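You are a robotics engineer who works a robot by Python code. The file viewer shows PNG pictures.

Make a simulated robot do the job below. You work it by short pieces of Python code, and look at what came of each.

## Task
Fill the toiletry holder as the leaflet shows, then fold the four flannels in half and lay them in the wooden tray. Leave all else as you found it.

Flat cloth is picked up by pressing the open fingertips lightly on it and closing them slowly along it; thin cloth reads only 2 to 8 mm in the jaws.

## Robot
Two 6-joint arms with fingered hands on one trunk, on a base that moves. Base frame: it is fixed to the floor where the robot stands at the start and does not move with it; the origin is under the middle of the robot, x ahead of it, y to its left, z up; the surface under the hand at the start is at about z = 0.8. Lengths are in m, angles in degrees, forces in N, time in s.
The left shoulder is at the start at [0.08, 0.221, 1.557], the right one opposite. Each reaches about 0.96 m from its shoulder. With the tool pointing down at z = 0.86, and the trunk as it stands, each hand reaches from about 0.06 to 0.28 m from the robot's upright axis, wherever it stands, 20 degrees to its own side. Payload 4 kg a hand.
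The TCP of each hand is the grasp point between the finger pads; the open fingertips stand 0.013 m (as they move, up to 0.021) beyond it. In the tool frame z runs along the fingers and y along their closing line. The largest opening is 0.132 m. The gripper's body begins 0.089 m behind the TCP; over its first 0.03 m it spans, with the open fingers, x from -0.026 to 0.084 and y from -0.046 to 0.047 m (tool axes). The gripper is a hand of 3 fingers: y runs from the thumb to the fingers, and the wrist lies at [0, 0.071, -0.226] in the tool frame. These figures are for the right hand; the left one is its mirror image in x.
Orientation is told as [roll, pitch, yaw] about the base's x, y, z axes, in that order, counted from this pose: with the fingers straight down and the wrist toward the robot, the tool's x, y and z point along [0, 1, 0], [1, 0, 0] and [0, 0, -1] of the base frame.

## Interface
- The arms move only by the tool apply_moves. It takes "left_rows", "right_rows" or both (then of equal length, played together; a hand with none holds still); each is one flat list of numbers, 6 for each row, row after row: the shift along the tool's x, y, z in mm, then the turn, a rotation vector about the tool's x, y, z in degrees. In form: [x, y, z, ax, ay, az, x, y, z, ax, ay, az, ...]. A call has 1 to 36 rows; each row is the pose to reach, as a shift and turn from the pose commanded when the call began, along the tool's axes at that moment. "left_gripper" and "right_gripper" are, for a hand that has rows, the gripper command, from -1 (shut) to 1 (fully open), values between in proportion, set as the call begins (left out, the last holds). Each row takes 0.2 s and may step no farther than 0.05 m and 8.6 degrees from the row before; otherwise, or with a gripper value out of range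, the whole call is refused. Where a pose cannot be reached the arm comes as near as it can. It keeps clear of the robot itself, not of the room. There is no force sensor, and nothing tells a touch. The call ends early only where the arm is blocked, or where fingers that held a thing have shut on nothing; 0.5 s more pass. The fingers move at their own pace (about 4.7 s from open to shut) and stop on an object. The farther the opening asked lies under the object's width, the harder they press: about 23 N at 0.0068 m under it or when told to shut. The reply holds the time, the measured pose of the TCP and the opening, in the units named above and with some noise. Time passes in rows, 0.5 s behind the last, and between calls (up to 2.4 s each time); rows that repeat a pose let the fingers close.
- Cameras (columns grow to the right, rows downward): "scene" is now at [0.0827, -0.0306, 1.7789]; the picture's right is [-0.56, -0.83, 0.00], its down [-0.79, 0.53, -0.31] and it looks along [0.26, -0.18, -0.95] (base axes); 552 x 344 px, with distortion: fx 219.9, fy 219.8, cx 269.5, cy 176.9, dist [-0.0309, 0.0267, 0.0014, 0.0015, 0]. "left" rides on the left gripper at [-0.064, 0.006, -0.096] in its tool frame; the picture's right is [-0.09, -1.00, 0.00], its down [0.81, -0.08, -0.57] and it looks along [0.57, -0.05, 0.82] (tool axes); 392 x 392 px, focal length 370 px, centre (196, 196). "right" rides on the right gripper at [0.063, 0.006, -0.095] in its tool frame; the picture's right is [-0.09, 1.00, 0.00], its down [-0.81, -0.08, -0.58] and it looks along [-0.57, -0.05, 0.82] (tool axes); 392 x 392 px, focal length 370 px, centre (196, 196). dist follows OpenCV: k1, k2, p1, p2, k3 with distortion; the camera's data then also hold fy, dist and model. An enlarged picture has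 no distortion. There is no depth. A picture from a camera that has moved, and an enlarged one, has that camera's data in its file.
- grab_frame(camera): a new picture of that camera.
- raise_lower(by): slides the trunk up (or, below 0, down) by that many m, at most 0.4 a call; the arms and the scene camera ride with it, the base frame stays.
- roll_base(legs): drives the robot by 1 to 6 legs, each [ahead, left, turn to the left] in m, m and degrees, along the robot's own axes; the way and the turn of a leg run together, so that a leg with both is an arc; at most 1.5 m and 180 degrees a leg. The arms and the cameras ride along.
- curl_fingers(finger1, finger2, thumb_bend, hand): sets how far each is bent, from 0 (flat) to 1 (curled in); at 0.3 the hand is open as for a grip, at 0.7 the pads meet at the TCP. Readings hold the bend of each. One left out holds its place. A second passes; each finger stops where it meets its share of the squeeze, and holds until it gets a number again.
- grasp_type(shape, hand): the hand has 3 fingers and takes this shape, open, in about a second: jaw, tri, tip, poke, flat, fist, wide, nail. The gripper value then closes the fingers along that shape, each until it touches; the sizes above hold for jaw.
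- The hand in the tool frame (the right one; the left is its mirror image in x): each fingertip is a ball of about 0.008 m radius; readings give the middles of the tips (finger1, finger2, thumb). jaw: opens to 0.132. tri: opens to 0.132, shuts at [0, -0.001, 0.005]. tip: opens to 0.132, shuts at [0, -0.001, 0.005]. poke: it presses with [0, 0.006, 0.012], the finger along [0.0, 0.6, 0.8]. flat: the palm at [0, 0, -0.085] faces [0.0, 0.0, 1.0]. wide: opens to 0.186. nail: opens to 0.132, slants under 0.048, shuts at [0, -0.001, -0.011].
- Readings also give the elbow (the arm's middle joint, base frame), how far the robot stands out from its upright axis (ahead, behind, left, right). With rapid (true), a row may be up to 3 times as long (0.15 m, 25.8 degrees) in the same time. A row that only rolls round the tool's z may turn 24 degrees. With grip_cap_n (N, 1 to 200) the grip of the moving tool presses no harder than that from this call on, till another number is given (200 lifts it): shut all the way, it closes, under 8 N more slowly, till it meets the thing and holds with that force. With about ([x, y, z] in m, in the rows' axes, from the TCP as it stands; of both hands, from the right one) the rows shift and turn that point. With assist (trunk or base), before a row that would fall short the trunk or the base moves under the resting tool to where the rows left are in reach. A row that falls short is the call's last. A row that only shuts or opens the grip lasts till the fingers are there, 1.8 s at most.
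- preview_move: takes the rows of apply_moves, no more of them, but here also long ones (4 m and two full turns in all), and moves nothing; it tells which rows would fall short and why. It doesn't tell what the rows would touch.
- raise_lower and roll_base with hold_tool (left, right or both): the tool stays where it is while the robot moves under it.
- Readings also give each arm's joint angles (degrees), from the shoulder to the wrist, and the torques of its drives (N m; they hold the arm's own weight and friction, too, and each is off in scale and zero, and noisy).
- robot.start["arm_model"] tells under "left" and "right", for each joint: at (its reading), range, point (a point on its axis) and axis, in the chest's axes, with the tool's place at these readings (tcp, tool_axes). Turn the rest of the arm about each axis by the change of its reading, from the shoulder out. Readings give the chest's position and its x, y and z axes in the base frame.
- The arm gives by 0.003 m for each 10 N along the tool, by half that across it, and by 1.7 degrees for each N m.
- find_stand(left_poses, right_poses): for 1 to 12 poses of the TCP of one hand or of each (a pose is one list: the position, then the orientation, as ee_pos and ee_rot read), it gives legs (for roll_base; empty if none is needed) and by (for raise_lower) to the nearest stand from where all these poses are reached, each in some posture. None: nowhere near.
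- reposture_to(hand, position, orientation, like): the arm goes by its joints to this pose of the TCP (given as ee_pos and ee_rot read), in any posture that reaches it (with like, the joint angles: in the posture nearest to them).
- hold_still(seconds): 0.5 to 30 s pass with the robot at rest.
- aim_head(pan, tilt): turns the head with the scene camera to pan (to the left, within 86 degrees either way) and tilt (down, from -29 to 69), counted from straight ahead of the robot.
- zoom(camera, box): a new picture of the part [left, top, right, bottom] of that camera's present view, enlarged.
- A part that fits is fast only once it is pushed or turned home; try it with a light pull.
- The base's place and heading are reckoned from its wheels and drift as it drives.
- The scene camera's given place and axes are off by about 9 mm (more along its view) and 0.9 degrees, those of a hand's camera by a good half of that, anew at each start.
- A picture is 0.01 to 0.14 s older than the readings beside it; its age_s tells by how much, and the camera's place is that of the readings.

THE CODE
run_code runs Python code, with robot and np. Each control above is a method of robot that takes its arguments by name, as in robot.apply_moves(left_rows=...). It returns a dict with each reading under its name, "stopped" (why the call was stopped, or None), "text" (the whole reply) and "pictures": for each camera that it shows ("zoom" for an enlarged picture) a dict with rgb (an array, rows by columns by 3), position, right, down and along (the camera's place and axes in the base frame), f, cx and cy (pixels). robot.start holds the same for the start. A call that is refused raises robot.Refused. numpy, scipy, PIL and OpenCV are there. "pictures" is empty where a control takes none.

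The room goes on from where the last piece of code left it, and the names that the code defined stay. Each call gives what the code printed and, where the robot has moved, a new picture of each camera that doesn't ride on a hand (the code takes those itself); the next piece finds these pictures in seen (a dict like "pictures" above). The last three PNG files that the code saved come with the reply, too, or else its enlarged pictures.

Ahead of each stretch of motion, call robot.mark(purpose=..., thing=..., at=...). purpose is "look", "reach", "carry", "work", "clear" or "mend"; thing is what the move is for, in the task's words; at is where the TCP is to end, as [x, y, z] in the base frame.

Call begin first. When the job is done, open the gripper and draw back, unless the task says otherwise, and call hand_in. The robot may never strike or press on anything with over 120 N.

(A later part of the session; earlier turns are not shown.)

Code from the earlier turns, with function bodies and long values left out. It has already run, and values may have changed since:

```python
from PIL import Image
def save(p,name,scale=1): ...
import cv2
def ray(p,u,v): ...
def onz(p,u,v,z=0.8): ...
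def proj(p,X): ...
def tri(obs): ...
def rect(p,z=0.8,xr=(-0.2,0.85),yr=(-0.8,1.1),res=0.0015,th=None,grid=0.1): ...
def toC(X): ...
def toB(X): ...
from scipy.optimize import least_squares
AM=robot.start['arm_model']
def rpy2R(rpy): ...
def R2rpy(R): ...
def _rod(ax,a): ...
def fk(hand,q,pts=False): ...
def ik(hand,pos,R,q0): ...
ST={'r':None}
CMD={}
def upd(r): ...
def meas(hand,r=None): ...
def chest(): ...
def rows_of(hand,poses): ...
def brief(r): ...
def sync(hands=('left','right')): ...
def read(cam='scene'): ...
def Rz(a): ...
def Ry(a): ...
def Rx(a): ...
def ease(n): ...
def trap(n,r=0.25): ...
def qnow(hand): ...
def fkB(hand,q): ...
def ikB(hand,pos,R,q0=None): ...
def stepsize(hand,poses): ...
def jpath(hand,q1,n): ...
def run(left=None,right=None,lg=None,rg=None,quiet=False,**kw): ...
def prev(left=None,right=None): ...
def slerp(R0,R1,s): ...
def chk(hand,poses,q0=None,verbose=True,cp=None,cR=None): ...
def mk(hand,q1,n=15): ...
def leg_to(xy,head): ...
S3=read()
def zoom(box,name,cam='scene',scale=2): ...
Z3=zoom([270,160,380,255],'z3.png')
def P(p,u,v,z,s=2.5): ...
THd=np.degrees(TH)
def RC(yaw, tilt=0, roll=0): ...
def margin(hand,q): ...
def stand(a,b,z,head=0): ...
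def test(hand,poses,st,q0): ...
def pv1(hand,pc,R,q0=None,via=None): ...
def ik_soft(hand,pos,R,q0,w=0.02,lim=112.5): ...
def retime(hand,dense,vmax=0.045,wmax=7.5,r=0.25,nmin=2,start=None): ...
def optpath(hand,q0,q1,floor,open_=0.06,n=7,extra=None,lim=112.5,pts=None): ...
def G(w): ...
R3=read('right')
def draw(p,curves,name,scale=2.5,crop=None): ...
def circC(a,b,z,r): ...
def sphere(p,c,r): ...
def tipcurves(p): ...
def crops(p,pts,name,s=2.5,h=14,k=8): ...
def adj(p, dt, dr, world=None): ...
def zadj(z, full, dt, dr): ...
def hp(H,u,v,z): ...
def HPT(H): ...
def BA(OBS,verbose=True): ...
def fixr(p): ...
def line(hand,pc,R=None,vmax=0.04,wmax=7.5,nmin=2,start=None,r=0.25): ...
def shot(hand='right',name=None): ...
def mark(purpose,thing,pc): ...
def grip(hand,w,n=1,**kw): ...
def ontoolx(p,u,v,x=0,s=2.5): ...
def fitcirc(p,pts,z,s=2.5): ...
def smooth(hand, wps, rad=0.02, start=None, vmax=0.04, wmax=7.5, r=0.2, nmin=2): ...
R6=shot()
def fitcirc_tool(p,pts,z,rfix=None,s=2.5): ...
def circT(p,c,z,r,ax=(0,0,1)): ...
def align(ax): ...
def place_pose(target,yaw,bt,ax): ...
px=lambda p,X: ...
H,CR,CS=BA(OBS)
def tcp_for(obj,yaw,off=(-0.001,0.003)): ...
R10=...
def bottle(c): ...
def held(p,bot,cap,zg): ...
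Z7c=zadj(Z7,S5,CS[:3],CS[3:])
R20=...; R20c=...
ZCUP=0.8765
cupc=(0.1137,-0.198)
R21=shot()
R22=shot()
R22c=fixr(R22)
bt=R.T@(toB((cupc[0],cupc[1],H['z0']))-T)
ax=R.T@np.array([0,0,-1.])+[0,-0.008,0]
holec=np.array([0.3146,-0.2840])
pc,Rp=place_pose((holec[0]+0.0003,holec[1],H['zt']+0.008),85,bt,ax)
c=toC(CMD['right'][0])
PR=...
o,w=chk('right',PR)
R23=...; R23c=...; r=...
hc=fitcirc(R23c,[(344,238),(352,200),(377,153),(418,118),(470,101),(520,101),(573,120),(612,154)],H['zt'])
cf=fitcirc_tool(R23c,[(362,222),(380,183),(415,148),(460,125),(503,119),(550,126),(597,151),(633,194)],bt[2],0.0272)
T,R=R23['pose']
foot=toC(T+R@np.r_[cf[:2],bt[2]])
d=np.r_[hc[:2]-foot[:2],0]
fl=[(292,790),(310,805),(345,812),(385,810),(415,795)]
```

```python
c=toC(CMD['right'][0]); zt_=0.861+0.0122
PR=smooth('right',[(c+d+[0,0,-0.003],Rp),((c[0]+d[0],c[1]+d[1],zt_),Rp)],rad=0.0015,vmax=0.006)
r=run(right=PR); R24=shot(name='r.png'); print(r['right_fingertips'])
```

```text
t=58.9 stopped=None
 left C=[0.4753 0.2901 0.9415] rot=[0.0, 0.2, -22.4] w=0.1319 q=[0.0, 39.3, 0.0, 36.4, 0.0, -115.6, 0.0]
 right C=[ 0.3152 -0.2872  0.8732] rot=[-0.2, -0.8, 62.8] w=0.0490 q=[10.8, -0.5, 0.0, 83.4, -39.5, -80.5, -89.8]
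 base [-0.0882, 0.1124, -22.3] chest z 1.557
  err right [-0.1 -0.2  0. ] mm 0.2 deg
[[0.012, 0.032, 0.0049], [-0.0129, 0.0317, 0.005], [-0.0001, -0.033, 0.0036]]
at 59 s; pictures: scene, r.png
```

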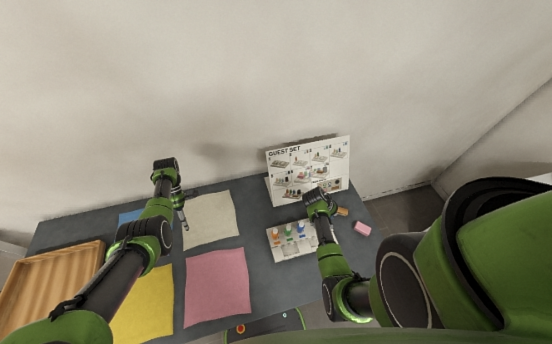

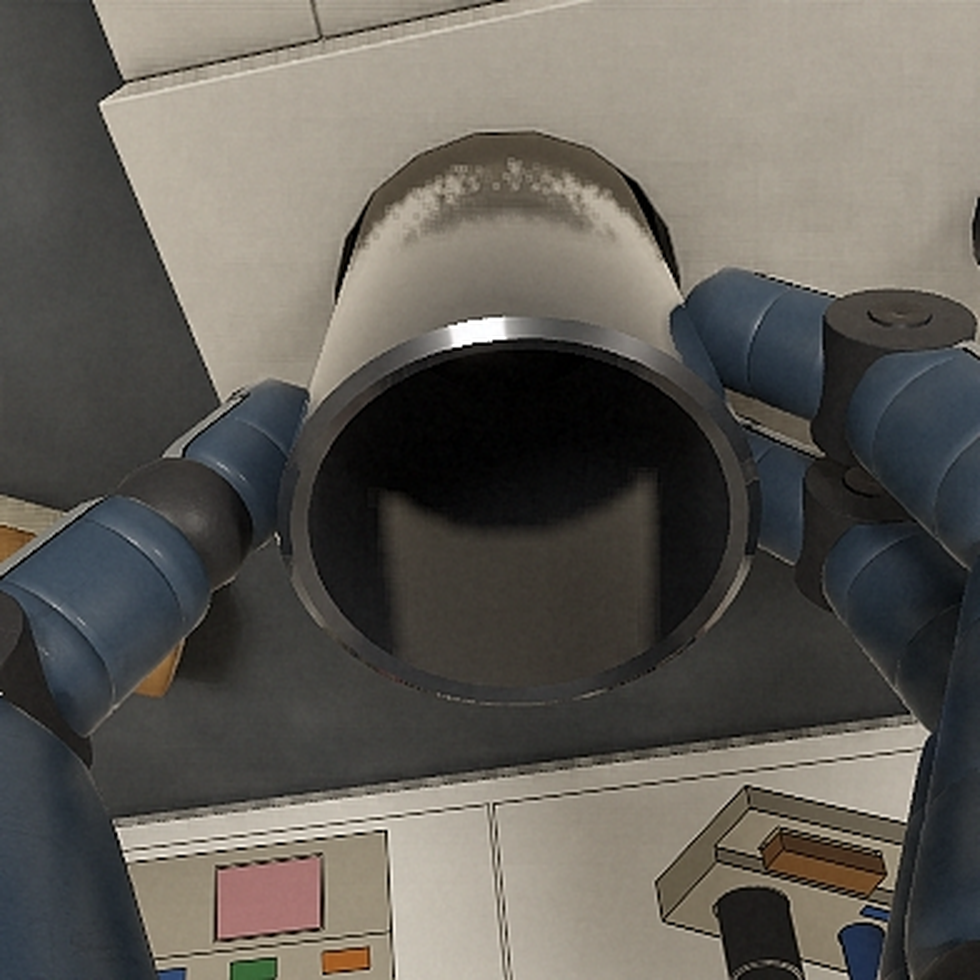

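```python
from scipy.spatial import ConvexHull
def boxpts(b,rr=0.003,z0=None):
    a,bb,yaw,L,W,Hh=b; z0=H['z0'] if z0 is None else z0; c,s=np.cos(np.radians(yaw)),np.sin(np.radians(yaw)); out=[]
    dirs=np.array([(x,y,z) for x in (0,.5,1) for y in (0,.5,1) for z in (0,.5,1) if x+y+z>0]); dirs=dirs/np.linalg.norm(dirs,axis=1)[:,None]
    for sx in (-1,1):
        for sy in (-1,1):
            for sz in (-1,1):
                q=np.array([sx*(L/2-rr),sy*(W/2-rr),sz*(Hh/2-rr)])+rr*dirs*[sx,sy,sz]
                out.append(np.c_[a+c*q[:,0]-s*q[:,1],bb+s*q[:,0]+c*q[:,1],z0+Hh/2+q[:,2]])
    X=np.vstack(out); return X@Rz(THd).T
def contour(p,maskf,near):
    im=cv2.resize(p['rgb'],None,fx=3,fy=3,interpolation=cv2.INTER_CUBIC).astype(float)
    m=maskf(im).astype(np.uint8); m=cv2.morphologyEx(m,cv2.MORPH_OPEN,np.ones((5,5),np.uint8))
    cs,_=cv2.findContours(m,cv2.RETR_EXTERNAL,cv2.CHAIN_APPROX_NONE); u=(proj(p,near)[0]+.5)*3
    c=max(cs,key=lambda c:cv2.pointPolygonTest(c,(float(u[0]),float(u[1])),True))
    return (c[:,0,:]+0.5)/3-0.5
def hulldist(uv,pts):
    e=ConvexHull(uv).equations; return (pts@e[:,:2].T+e[:,2]).max(1)
pinkm=lambda im:(im[...,0]-im[...,1]>22)&(im[...,2]>im[...,1]-8)&(im[...,0]>95)
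def fitbox(pics,maskf,b0,fix=(),rr=0.003,z0=None):
    zz=H['z0'] if z0 is None else z0
    C_=[contour(p,maskf,toB((b0[0],b0[1],zz+b0[5])))[::4] for p in pics]; free=[i for i in range(6) if i not in fix]
    def f(x):
        b=np.array(b0,float); b[free]=x; X=boxpts(b,rr,z0); return np.concatenate([hulldist(proj(p,X),c) for p,c in zip(pics,C_)])
    s=least_squares(f,np.array(b0,float)[free],loss='cauchy',f_scale=0.7,x_scale=np.array([.001,.001,1,.001,.001,.001])[free]); b=np.array(b0,float); b[free]=s.x
    print(b,'median resid',np.median(np.abs(f(s.x))).round(2)); return b
print([P(Z7c,u,v,0.817) for u,v in [(935,12),(1082,92),(1045,152),(897,80)]])
soap=fitbox([fixr(R3),fixr(R10)],pinkm,[0.25,-0.475,40,0.066,0.044,0.024])
soap2=fitbox([fixr(R3),fixr(R10),Z7c],pinkm,soap)
R20c=fixr(R20)
print('soap pocket',[P(R20c,u,v,H['zl']) for u,v in [(697,526),(706,640)]],toC(HPT(H)['sFL']),toC(HPT(H)['sFR']))
print('brush pocket',[P(R20c,u,v,H['zl']) for u,v in [(213,614),(506,571),(524,650),(250,688)]])
```

```text
[array([ 0.2832, -0.4754,  0.817 ]), array([ 0.2328, -0.5194,  0.817 ]), array([ 0.2128, -0.4901,  0.817 ]), array([ 0.2588, -0.444 ,  0.817 ])]
[ 0.2507 -0.4892 42.7796  0.07    0.0436  0.0222] median resid 0.17
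[ 0.2498 -0.4882 42.8483  0.0694  0.0414  0.0238] median resid 0.32
soap pocket [array([ 0.2167, -0.1579,  0.8131]), array([ 0.2628, -0.1574,  0.8131])] [ 0.2168 -0.0852  0.8131] [ 0.2176 -0.1565  0.8131]
brush pocket [array([ 0.2246, -0.3071,  0.8131]), array([ 0.2236, -0.2149,  0.8131]), array([ 0.257 , -0.2148,  0.8131]), array([ 0.2582, -0.3065,  0.8131])]
at 59 s; pictures: none, as the robot has not moved
```

```python
mark('clear','cup',toC(CMD['right'][0])+[0,0,0.05])
r=grip('right',0.064,quiet=True)
c=toC(CMD['right'][0])
r=run(right=line('right',(c[0],c[1],0.918),RC(85),vmax=0.03),quiet=True)
tg=np.array([soap[0],soap[1],0.875])
PR=smooth('right',[((0.28,-0.40,0.925),RC(62)),((tg[0],tg[1],0.90),RC(44)),(tg,RC(soap[2]))],rad=[0.05,0.02],vmax=0.045)
o,w=chk('right',PR)
mark('reach','soap',(tg[0],tg[1],0.813))
if w<1e-3 and np.abs(o[:,5]).max()<113.5:
    r=run(right=PR,rg=G(0.09)); R25=shot(); R25c=fixr(R25)
    soap=fitbox([fixr(R3),fixr(R10),R25c],pinkm,soap); s1=fitbox([R25c],pinkm,soap,fix=(5,))
    def drawbox(p,b,name,rr=0.003,z0=None,extra=[]):
        X=boxpts(b,rr,z0); draw(p,[X[ConvexHull(proj(p,X)).vertices]]+extra,name)
    drawbox(R25c,s1,'r.png')
```

```text
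right worst 0.0000 min [ 12.  -1.   0.  66. -40. -90. -94.] max [ 40.  13.   0.  91. -40. -87. -77.] maxstep [5. 3. 0. 8. 0. 2. 5.]
t=63.9 stopped=None
 left C=[0.4752 0.2897 0.9416] rot=[0.0, 0.2, -22.4] w=0.1319 q=[0.0, 39.3, 0.0, 36.4, 0.0, -115.6, 0.0]
 right C=[ 0.2504 -0.4893  0.8746] rot=[0.0, 0.0, 20.6] w=0.0893 q=[40.0, 12.8, 0.0, 67.0, -39.7, -86.6, -77.9]
 base [-0.0882, 0.1124, -22.3] chest z 1.557
  err right [-0.3 -0.1 -0.4] mm 0.1 deg
[ 0.2493 -0.4875 42.7009  0.0691  0.0408  0.0248] median resid 0.24
[ 0.2493 -0.4874 42.6722  0.069   0.0408  0.0248] median resid 0.14
at 64 s; pictures: scene, r.png
```

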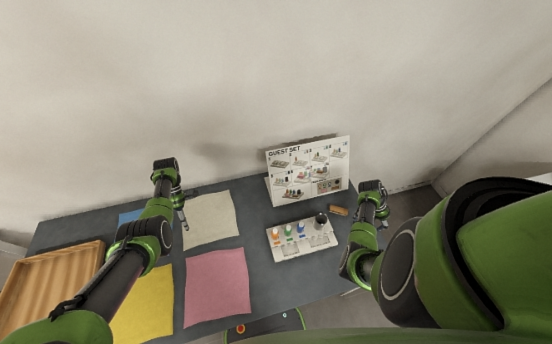

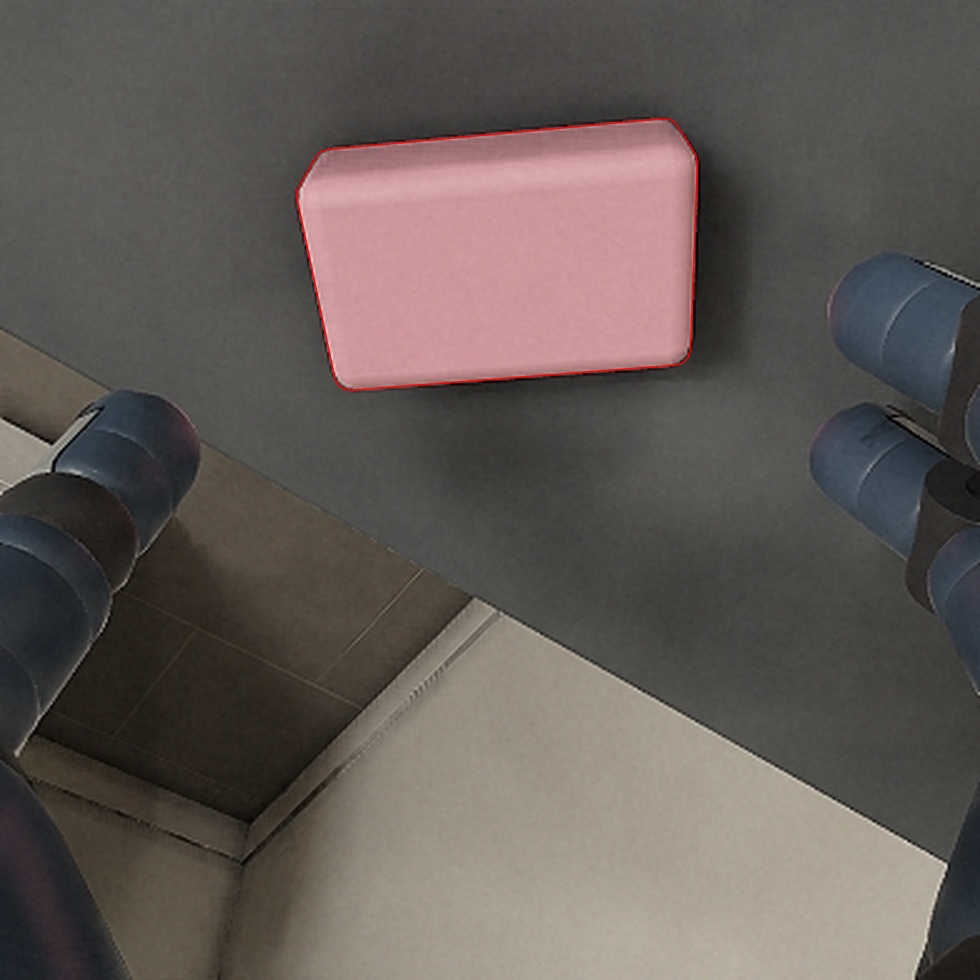

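```python
tg=np.array([s1[0]+0.0003,s1[1],0.814])
r=run(right=smooth('right',[((tg[0],tg[1],0.85),RC(42.7)),(tg,RC(42.7))],rad=0.01,vmax=0.025),rg=G(0.083))
R26=shot(); R26c=fixr(R26); s2=fitbox([R26c],pinkm,s1,fix=(5,))
if np.linalg.norm(s2[:2]-s1[:2])<0.003:
    r=grip('right',0,grip_cap_n=14); print(r['right_fingertips'])
R27=shot(); R27c=fixr(R27); s3=fitbox([R27c],pinkm,s2,fix=(3,4,5)); drawbox(R27c,s3,'r.png')
```

```text
t=65.3 stopped=None
 left C=[0.4749 0.2898 0.9417] rot=[0.0, 0.2, -22.4] w=0.1319 q=[0.0, 39.2, 0.0, 36.4, 0.0, -115.6, 0.0]
 right C=[ 0.2494 -0.487   0.8142] rot=[-0.1, -0.1, 20.6] w=0.0825 q=[39.9, 17.3, 0.0, 49.6, -40.8, -76.7, -69.4]
 base [-0.0882, 0.1124, -22.3] chest z 1.557
  err right [-0.1  0.5  0.2] mm 0.2 deg
[ 0.249  -0.4872 42.5969  0.0683  0.0403  0.0248] median resid 0.12
t=67.5 stopped=None
 left C=[0.4753 0.2898 0.9416] rot=[0.0, 0.2, -22.4] w=0.1319 q=[0.0, 39.2, 0.0, 36.4, 0.0, -115.6, 0.0]
 right C=[ 0.2495 -0.4864  0.8139] rot=[-0.1, -0.2, 20.6] w=0.0648 q=[39.9, 17.2, 0.0, 49.8, -40.7, -76.7, -69.5]
 base [-0.0882, 0.1124, -22.3] chest z 1.557
  err right [-0.   1.  -0.1] mm 0.3 deg
[[0.0122, 0.041, 0.0054], [-0.012, 0.041, 0.0049], [-0.0004, -0.0405, 0.004]]
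[ 0.2499 -0.4865 42.5263  0.0683  0.0403  0.0248] median resid 0.15
at 68 s; pictures: scene, r.png
```

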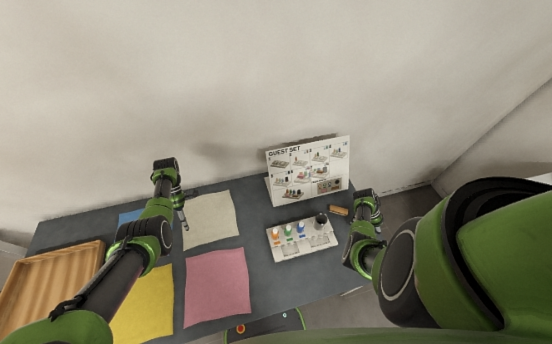

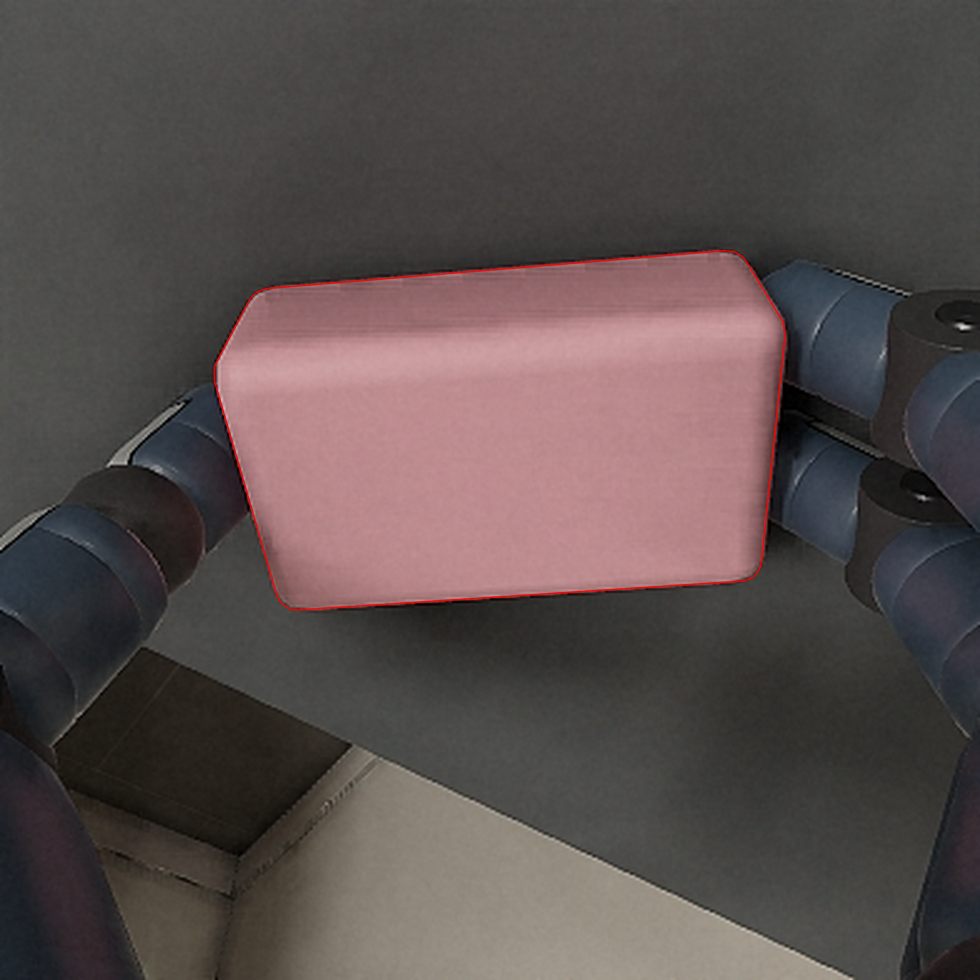

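```python
T,R=R27['pose']; st=R.T@(toB((s3[0],s3[1],H['z0']))-T); Rs=R.T@RC(s3[2]); print(st)
def box_place(target,yaw,st,Rs):
    R=RC(yaw)@Rs.T; return toC(toB(target)-R@st),R
pk=np.array([0.2396,-0.1217])
pc,Rp=box_place((pk[0]+0.0003,pk[1],H['zl']+0.014),90.6,st,Rs); print(pc)
c=toC(CMD['right'][0])
PR=smooth('right',[((c[0],c[1]+0.003,0.87),RC(44)),((0.218,-0.36,0.87),RC(72)),((0.23,-0.17,0.87),RC(89)),((pc[0],pc[1],0.865),Rp),(pc,Rp)],rad=[0.03,0.06,0.03,0.012],vmax=0.045)
o,w=chk('right',PR)
mark('carry','soap',pc-[0,0,0.02])
if w<1e-3 and np.abs(o[:,5]).max()<113.5:
    r=run(right=PR); R28=shot(); R28c=fixr(R28)
    def rectC(c,L,W,yaw,z):
        u=np.array([np.cos(np.radians(yaw)),np.sin(np.radians(yaw))]); v=np.array([-u[1],u[0]])
        return [toB(np.r_[np.array(c[:2])+sx*L/2*u+sy*W/2*v,z]) for sx,sy in ((1,1),(1,-1),(-1,-1),(-1,1))]
    T,R=R28['pose']; sb=toC(T+R@st); print(sb)
    s4=fitbox([R28c],pinkm,[sb[0],sb[1],90.6,*s3[3:]],fix=(3,4,5),z0=sb[2]); drawbox(R28c,s4,'r.png',z0=sb[2],extra=[rectC(pk,0.072,0.046,90.6,H['zl'])])
```

```text
[-0.0003  0.0001  0.0213]
[ 0.2396 -0.1219  0.8484]
right worst 0.0000 min [-19. -14.   0.  51. -41. -93. -89.] max [ 40.  17.   0.  95. -38. -78. -68.] maxstep [ 9.  6.  0. 12.  1.  4.  7.]
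t=70.7 stopped=None
 left C=[0.4747 0.2904 0.9416] rot=[0.0, 0.2, -22.4] w=0.1319 q=[0.0, 39.3, 0.0, 36.2, 0.0, -115.6, 0.0]
 right C=[ 0.2388 -0.1203  0.8495] rot=[-0.4, -0.1, 68.6] w=0.0644 q=[-19.9, -10.5, 0.0, 89.0, -37.6, -92.7, -67.8]
 base [-0.0882, 0.1124, -22.3] chest z 1.557
  err right [-0.8  1.6  1.1] mm 0.3 deg
[ 0.2392 -0.1201  0.8282]
[ 0.2391 -0.1202 90.4953  0.0683  0.0403  0.0248] median resid 0.25
at 71 s; pictures: scene, r.png
```

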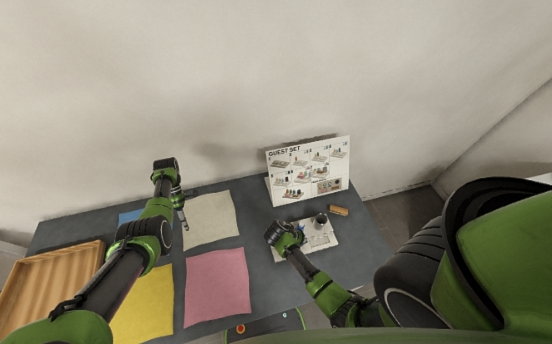

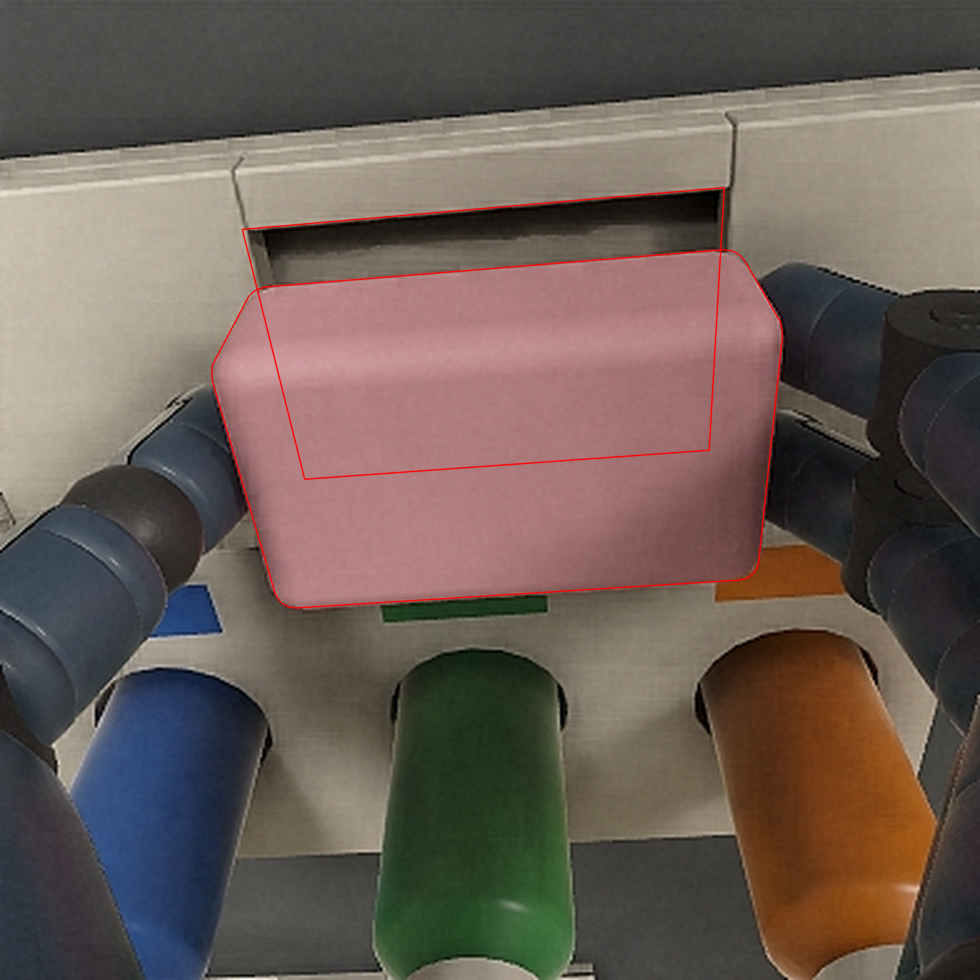

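```python
c=toC(CMD['right'][0]); d=np.array([0.0003,-0.0006,0])
PR=smooth('right',[(c+d+[0,0,-0.005],Rp),((c[0]+d[0],c[1]+d[1],0.8268),Rp)],rad=0.002,vmax=0.006)
r=run(right=PR); R29=shot(name='r.png'); print(r['right_fingertips'])
woodm=lambda im:(im[...,0]-im[...,2]>45)&(im[...,1]>im[...,2]+18)&(im[...,1]>0.58*im[...,0])
Z3c=zadj(Z3,S3,CS[:3],CS[3:])
print([P(fixr(R3),u,v,0.815) for u,v in [(434,797),(657,790),(654,829),(440,837)]],[P(fixr(R3),u,v,H['z0']) for u,v in [(442,746),(640,739)]])
```

```text
t=72.1 stopped=None
 left C=[0.4739 0.2909 0.9422] rot=[-0.1, 0.1, -22.4] w=0.1319 q=[0.0, 39.5, 0.0, 35.7, 0.0, -115.3, 0.0]
 right C=[ 0.2397 -0.1203  0.8346] rot=[-0.5, -0.5, 68.6] w=0.0640 q=[-19.4, -9.5, 0.0, 85.4, -37.3, -90.0, -66.6]
 base [-0.0883, 0.1124, -22.3] chest z 1.557
  err right [-0.2  2.2  7.8] mm 0.5 deg
[[0.0123, 0.0406, 0.0047], [-0.0114, 0.0403, 0.0054], [-0.0004, -0.0405, 0.004]]
[array([ 0.3368, -0.4495,  0.815 ]), array([ 0.3851, -0.3732,  0.815 ]), array([ 0.4069, -0.387 ,  0.815 ]), array([ 0.3597, -0.4637,  0.815 ])] [array([ 0.3348, -0.4451,  0.7926]), array([ 0.3792, -0.3744,  0.7926])]
at 72 s; pictures: scene, r.png
```

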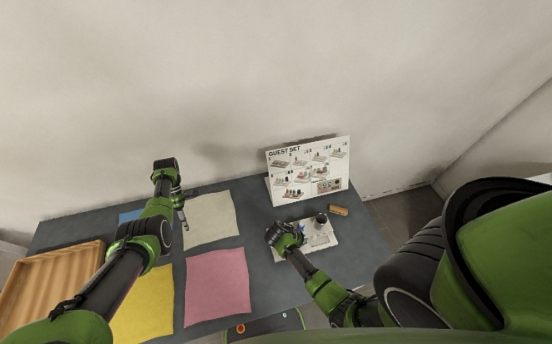

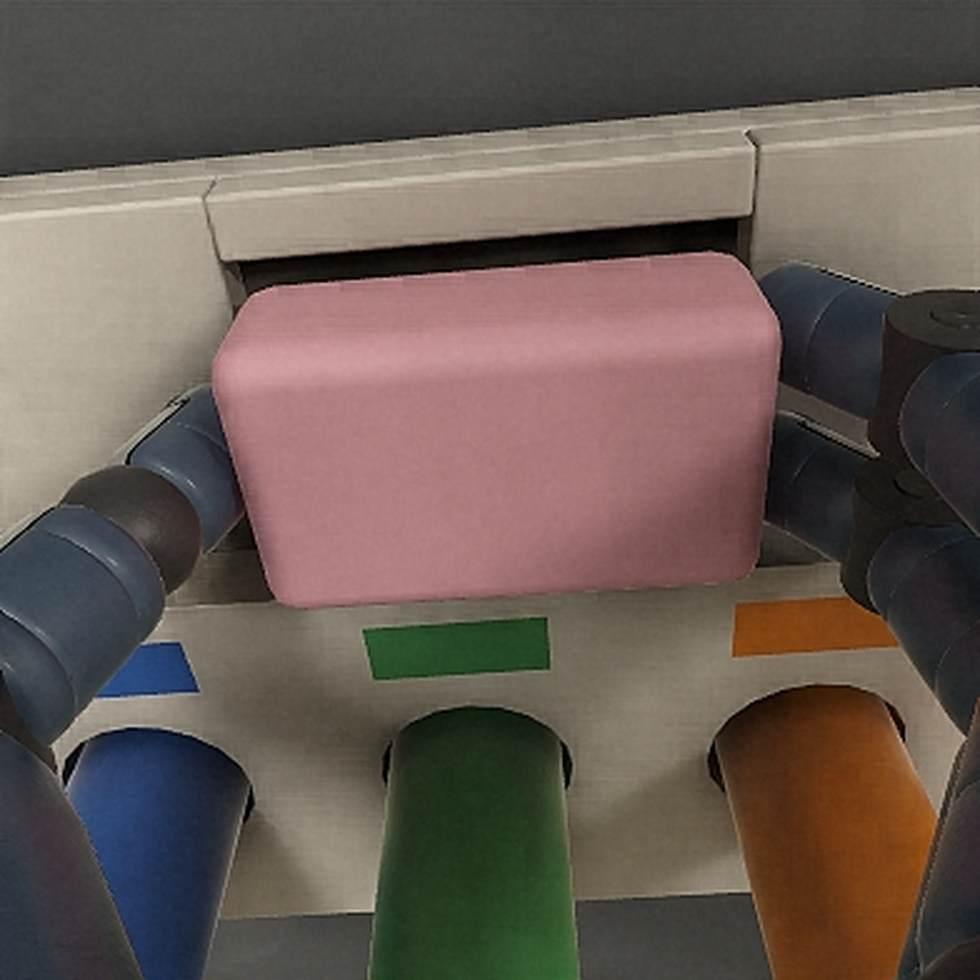

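```python
R29c=fixr(R29); T,R=R29['pose']; sb=toC(T+R@st); print(sb)
s5=fitbox([R29c],pinkm,[sb[0],sb[1],90.6,*s3[3:]],fix=(3,4,5),z0=sb[2])
print('pocket front corners',P(R29c,221,262,H['zl']),P(R29c,752,214,H['zl']),'R28',P(R28c,246,230,H['zl']),P(R28c,729,186,H['zl']))
print('step top edge',P(R29c,230,603,H['zt']),P(R29c,800,565,H['zt']))
drawbox(R29c,s5,'r.png',z0=sb[2],extra=[rectC(s5,0.0683,0.0403,s5[2],sb[2]),rectC((0.2396,-0.1212),0.072,0.046,90.6,H['zl'])])
z=np.array(Image.fromarray(R20['rgb']).crop((260,180,392,290)).resize((1188,990),Image.BICUBIC)).astype(float); Image.fromarray(np.clip((z-120)*3,0,255).astype(np.uint8)).save('a.png')
z=np.array(Image.fromarray(R21['rgb']).crop((280,240,392,350)).resize((1008,990),Image.BICUBIC)).astype(float); Image.fromarray(np.clip((z-100)*2.5,0,255).astype(np.uint8)).save('b.png')
```

```text
[ 0.2401 -0.12    0.8133]
[ 0.2403 -0.1204 90.2931  0.0683  0.0403  0.0248] median resid 0.31
pocket front corners [ 0.2173 -0.1571  0.8131] [ 0.2162 -0.085   0.8131] R28 [ 0.2172 -0.1573  0.8131] [ 0.2161 -0.0852  0.8131]
step top edge [ 0.268  -0.1653  0.8258] [ 0.2673 -0.0763  0.8258]
at 72 s; pictures: r.png, a.png, b.png
```

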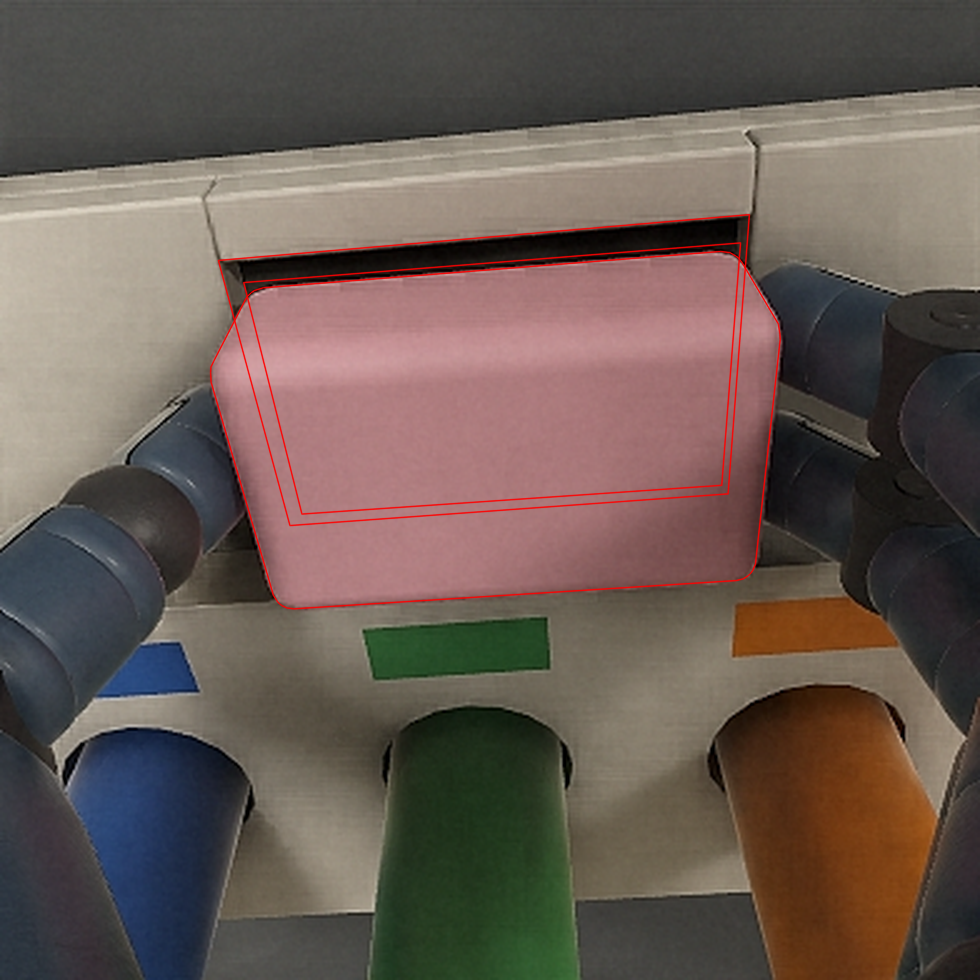

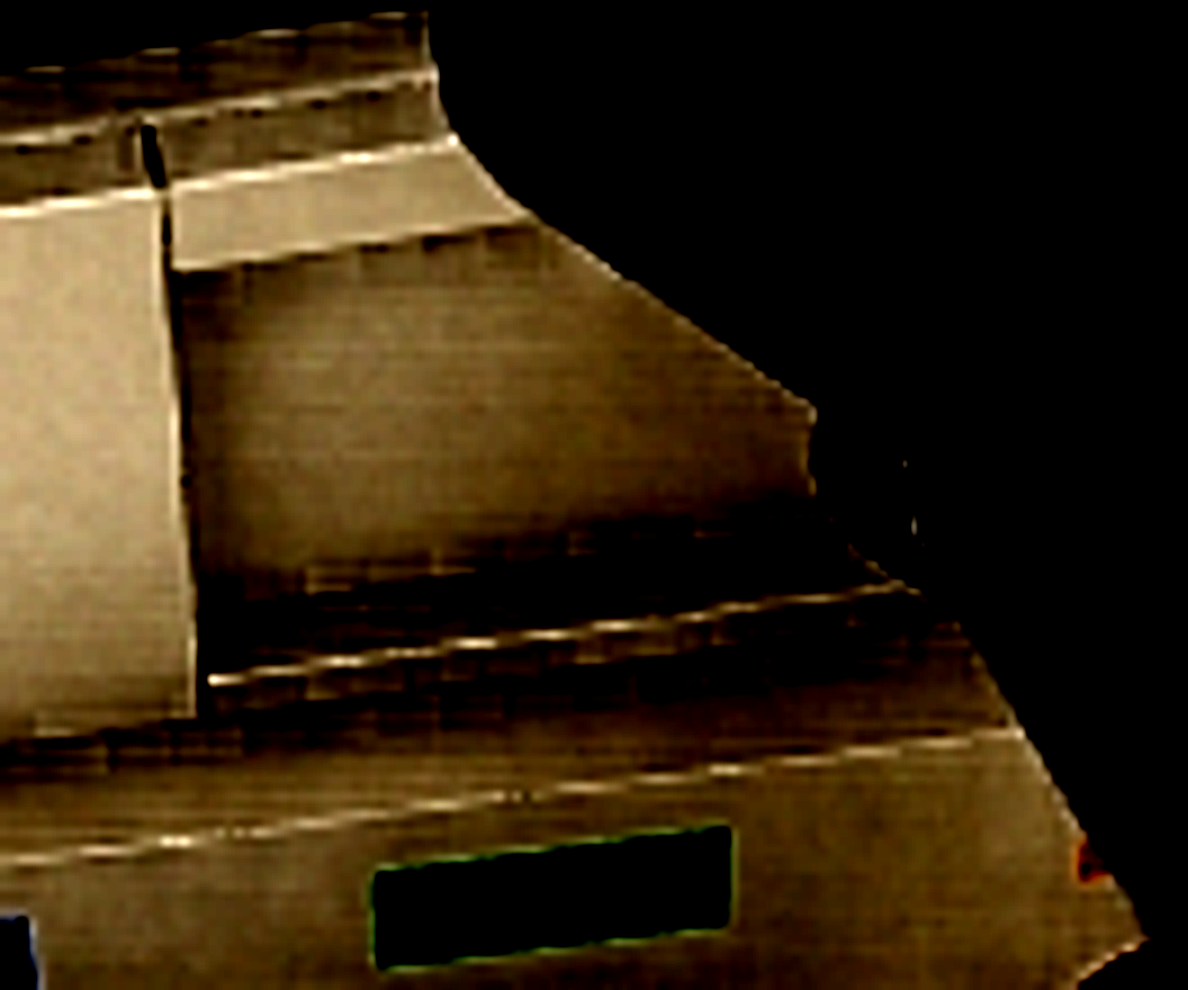

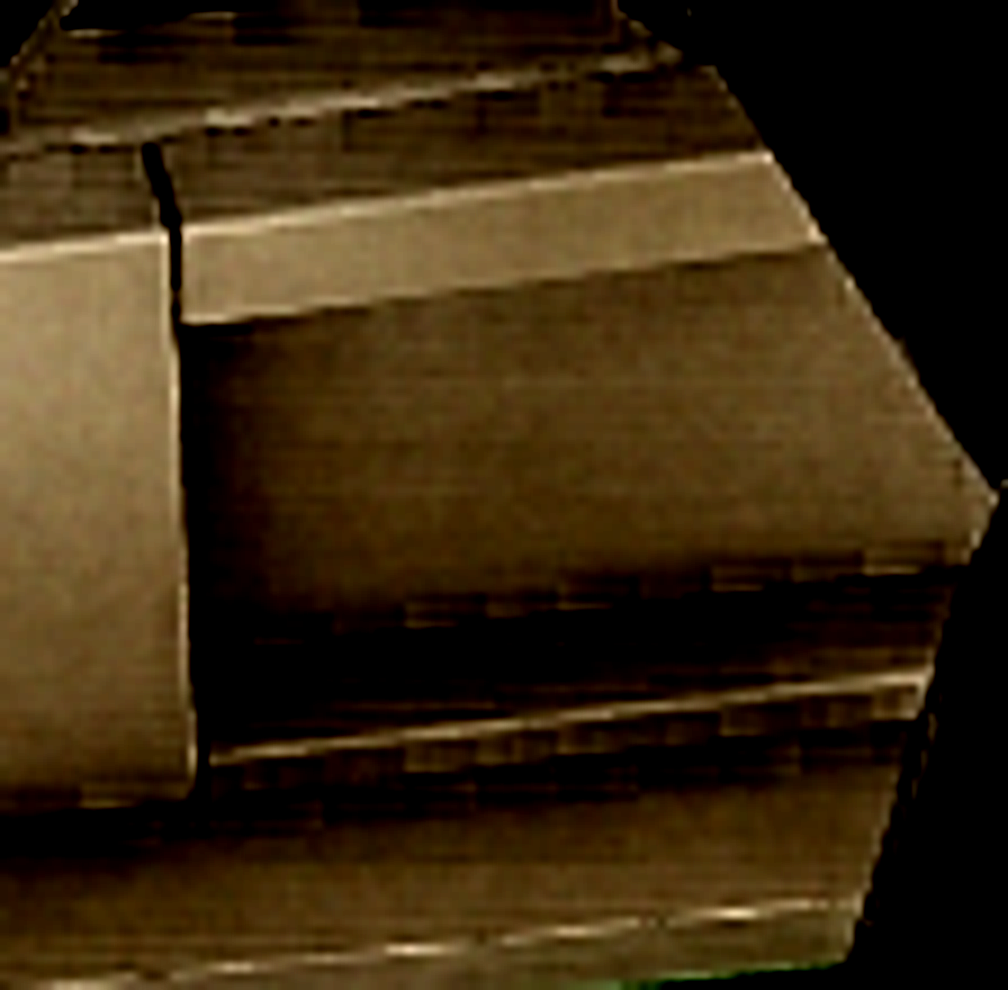

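```python
tq0=np.array(ST['r']['right_joint torques']); c=toC(CMD['right'][0])
mark('mend','soap',(0.2388,-0.1211,0.827))
Rp2=Rz(0.2)@Rp
r=run(right=[(toB((c[0]-0.0002,c[1],0.834)),Rp2),(toB((c[0]-0.0007,c[1]-0.0004,0.8365)),Rp2)])
print(tq0,np.array(r['right_joint torques']))
R30=shot(); R30c=fixr(R30); T,R=R30['pose']; sb=toC(T+R@st); print(sb)
s6=fitbox([R30c],pinkm,[sb[0],sb[1],90.6,0.068,0.042,0.0245],fix=(3,4,5),z0=sb[2],rr=0.0045)
drawbox(R30c,s6,'r.png',z0=sb[2],rr=0.0045,extra=[rectC(s6,0.068,0.042,s6[2],H['zl']),rectC((0.2396,-0.1212),0.072,0.046,90.8,H['zl'])])
```

```text
t=73.7 stopped=None
 left C=[0.475  0.2905 0.9417] rot=[0.0, 0.2, -22.4] w=0.1319 q=[0.0, 39.3, 0.0, 36.2, 0.0, -115.6, 0.0]
 right C=[ 0.2389 -0.1228  0.8366] rot=[-0.4, -0.4, 68.6] w=0.0644 q=[-19.2, -10.0, 0.0, 86.4, -37.4, -90.4, -67.0]
 base [-0.0882, 0.1124, -22.3] chest z 1.557
  err right [-0.3  0.1  0.1] mm 0.5 deg
[-0.22  2.85  0.4   1.79  0.62  0.25  0.29] [-0.34  5.49  0.56  6.64 -0.43 -0.51 -0.02]
[ 0.2393 -0.1226  0.8153]
[ 0.2396 -0.1233 90.5463  0.068   0.042   0.0245] median resid 0.26
at 74 s; pictures: scene, r.png
```

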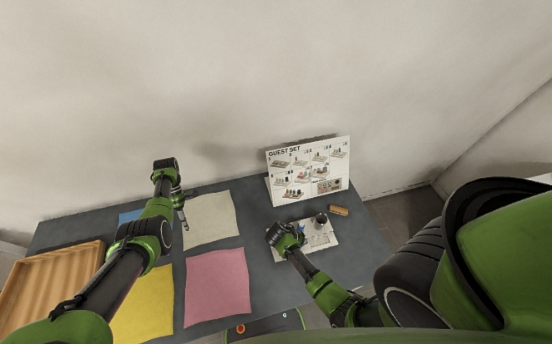

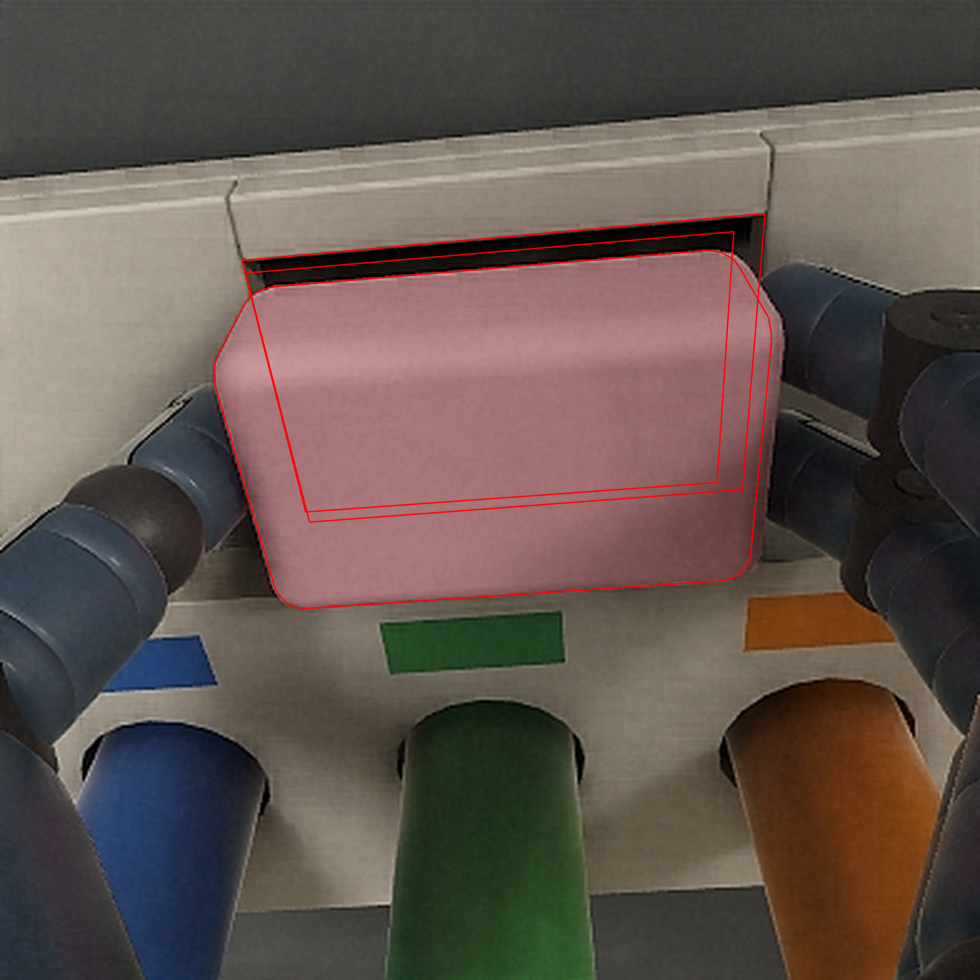

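```python
c=toC(CMD['right'][0])
r=run(right=[(toB((c[0],c[1]+0.0008,0.8355)),Rp2),(toB((c[0],c[1]+0.0013,0.834)),Rp2),(toB((c[0],c[1]+0.0015,0.8328)),Rp2),(toB((c[0],c[1]+0.0015,0.8315)),Rp2)])
print(np.array(r['right_joint torques'])); R31=shot(name='r.png')
```

```text
t=74.8 stopped=None
 left C=[0.4747 0.2904 0.9418] rot=[0.0, 0.1, -22.4] w=0.1319 q=[0.0, 39.5, 0.0, 35.9, 0.0, -115.4, 0.0]
 right C=[ 0.2393 -0.1214  0.8348] rot=[-0.5, -0.6, 68.6] w=0.0644 q=[-19.3, -9.8, 0.0, 85.9, -37.2, -90.0, -66.7]
 base [-0.0883, 0.1124, -22.3] chest z 1.557
  err right [0.1 0.1 3.3] mm 0.6 deg
[-1.68  5.31  0.5   4.6   0.23 -0.19  0.13]
at 75 s; pictures: scene, r.png
```

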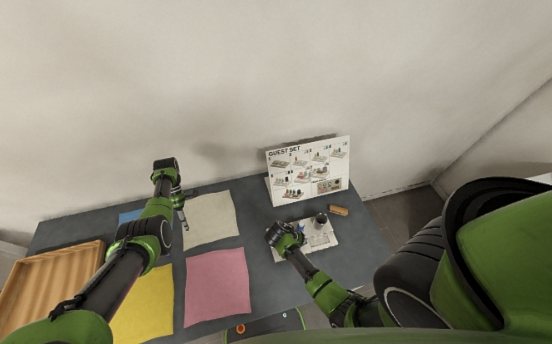

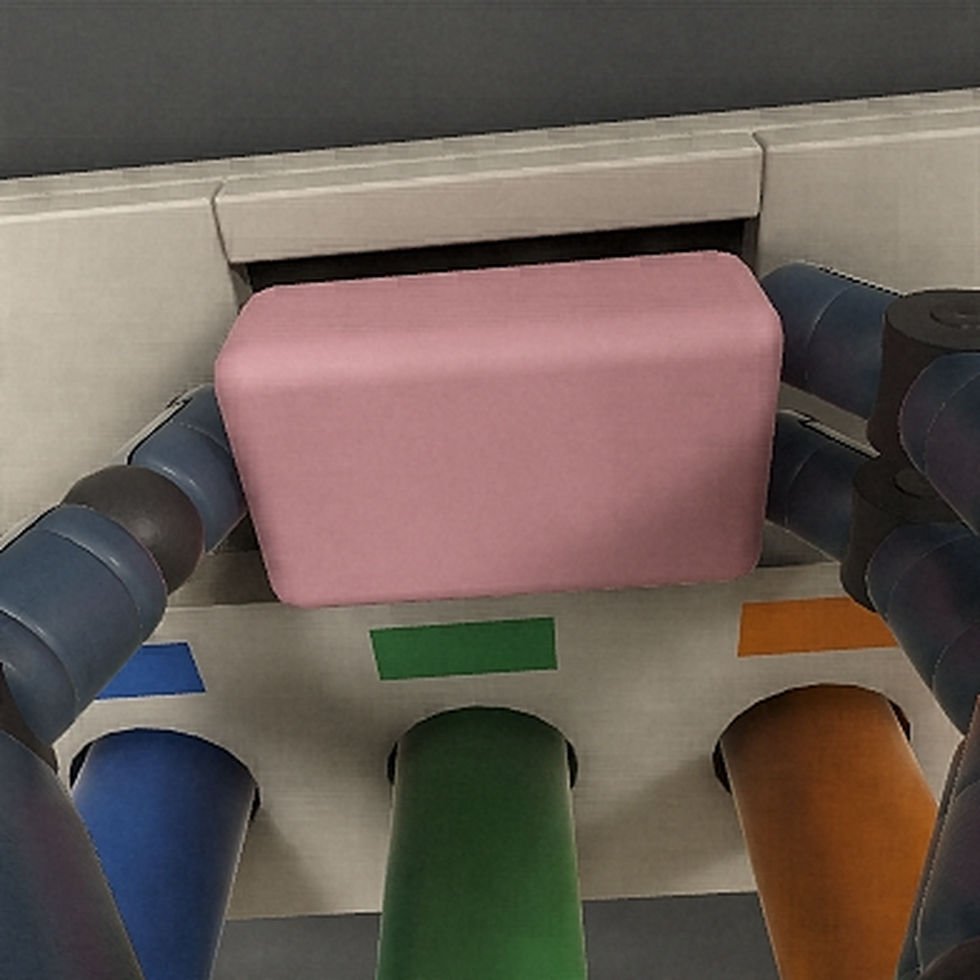

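```python
def jtorque(hand,q,pt_tool,F):
    m=AM[hand]; R=np.eye(3); t=np.zeros(3); A=[]
    for i in range(7):
        ax=np.array(m['axis'][i]); pt=np.array(m['point'][i]); A.append((R@pt+t,R@ax))
        if i==2: continue
        Ri=_rod(ax/np.linalg.norm(ax),np.radians(q[i]-m['at'][i])); t=t+R@(pt-Ri@pt); R=R@Ri
    T,Rt=fk(hand,q); X=T+Rt@np.array(pt_tool)
    return np.array([-(a@np.cross(X-p_,F)) for p_,a in A])
for pt in [(0,0,0.02),(-0.022,0,0.02),(0.022,0,0.02),(0,0.035,0.02),(0,-0.035,0.02)]: print(pt,jtorque('right',qnow('right'),pt,[0,0,15.]).round(2))
print('seen',tq0-np.array([-0.34,5.49,0.56,6.64,-0.43,-0.51,-0.02]))
pinkm=lambda im:(im[...,0]-im[...,1]>16)&(im[...,2]>im[...,1]-6)&(im[...,0]>70)
for rr in (0.003,0.004,0.005):
    fitbox([fixr(R3),fixr(R10),fixr(R25),fixr(R26),fixr(R6)][:4],pinkm,[0.2493,-0.4874,42.7,0.069,0.042,0.024],rr=rr)
R31c=fixr(R31); T,R=R31['pose']; sb=toC(T+R@st)
for hh in (0.022,0.025): fitbox([R31c],pinkm,[sb[0],sb[1],90.6,0.068,0.042,hh],fix=(5,),z0=sb[2],rr=0.004)
print(P(R31c,228,264,H['zl']),P(R31c,759,216,H['zl']))
for pp,pts in ((fixr(R20),[(260+210/9,180+681/9),(260+900/9,180+588/9),(260+180/9,180+270/9),(260+520/9,180+222/9)]),(fixr(R21),[(280+212/9,240+762/9),(280+920/9,240+680/9),(280+185/9,240+323/9),(280+815/9,240+243/9)])):
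    print([P(pp,u-0.5,v-0.5,H['zl'],1) for u,v in pts])
```

```text
(0, 0, 0.02) [-0.   -4.2  -0.   -4.58  0.95  0.36 -0.02]
(-0.022, 0, 0.02) [-0.   -4.52 -0.   -4.89  1.06  0.12 -0.23]
(0.022, 0, 0.02) [-0.   -3.89 -0.   -4.27  0.85  0.59  0.19]
(0, 0.035, 0.02) [-0.   -4.37 -0.   -4.75  0.47  0.15 -0.03]
(0, -0.035, 0.02) [ 0.   -4.04 -0.   -4.41  1.44  0.56 -0.02]
seen [ 0.12 -2.64 -0.16 -4.85  1.05  0.76  0.31]
[ 0.2493 -0.4876 42.6297  0.0692  0.0414  0.0239] median resid 0.34
[ 0.2492 -0.4875 42.6288  0.0694  0.0419  0.0244] median resid 0.32
[ 0.2492 -0.4875 42.6339  0.0698  0.0425  0.0247] median resid 0.33
[ 0.241  -0.1212 90.4525  0.071   0.0435  0.022 ] median resid 0.21
[ 0.2396 -0.1211 90.4618  0.0689  0.0408  0.025 ] median resid 0.19
[ 0.2173 -0.1572  0.8131] [ 0.2163 -0.085   0.8131]
[array([ 0.2623, -0.1568,  0.8131]), array([ 0.2617, -0.098 ,  0.8131]), array([ 0.2163, -0.1572,  0.8131]), array([ 0.2162, -0.1305,  0.8131])]
[array([ 0.2621, -0.1565,  0.8131]), array([ 0.2615, -0.1073,  0.8131]), array([ 0.2158, -0.1576,  0.8131]), array([ 0.2154, -0.1185,  0.8131])]
at 75 s; pictures: none, as the robot has not moved
```

```python
c=toC(CMD['right'][0])
r=run(right=[(toB((c[0],c[1],0.834)),Rp2),(toB((c[0]-0.0008,c[1],0.834)),Rp2),(toB((c[0]-0.0015,c[1],0.8338)),Rp2),(toB((c[0]-0.002,c[1],0.8332)),Rp2),(toB((c[0]-0.0018,c[1],0.8315)),Rp2)])
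print(np.array(r['right_joint torques'])); R32=shot(name='r.png')
```

```text
t=76.3 stopped=None
 left C=[0.4748 0.2904 0.9418] rot=[0.0, 0.1, -22.4] w=0.1319 q=[0.0, 39.4, 0.0, 36.0, 0.0, -115.4, 0.0]
 right C=[ 0.2379 -0.121   0.8349] rot=[-0.4, -0.5, 68.8] w=0.0644 q=[-19.5, -10.0, 0.0, 86.1, -37.3, -90.1, -66.7]
 base [-0.0882, 0.1124, -22.3] chest z 1.557
  err right [0.5 0.4 3.4] mm 0.4 deg
[-1.57  3.45  0.57  4.05  0.11 -0.38 -0.14]
at 76 s; pictures: scene, r.png
```

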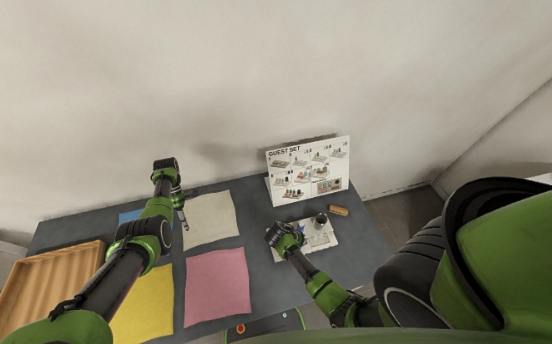

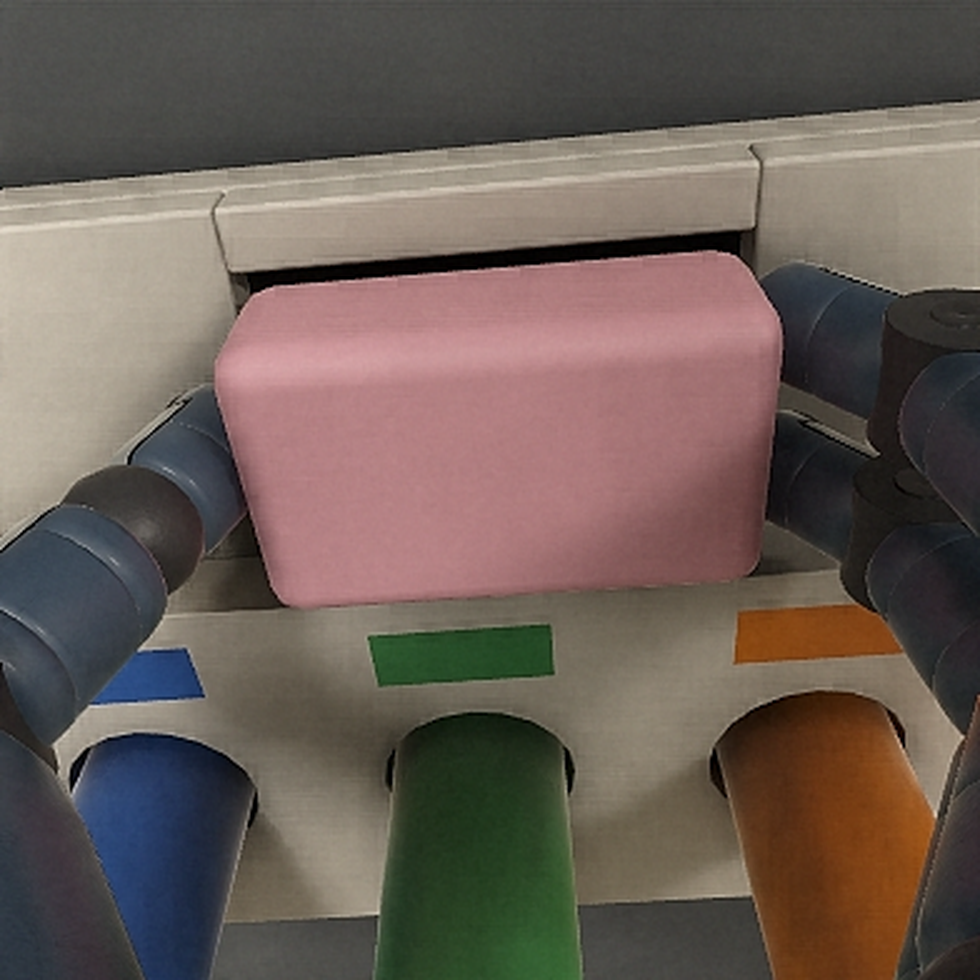

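```python
ZA=zoom([70,80,136,146],'z1.png','right',2.5); ZB=zoom([262,66,328,132],'z2.png','right',2.5)
R32c=fixr(R32); draw(R32c,tipcurves(R32c),'r.png')
```

```text
at 76 s; pictures: z1.png, z2.png, r.png
```

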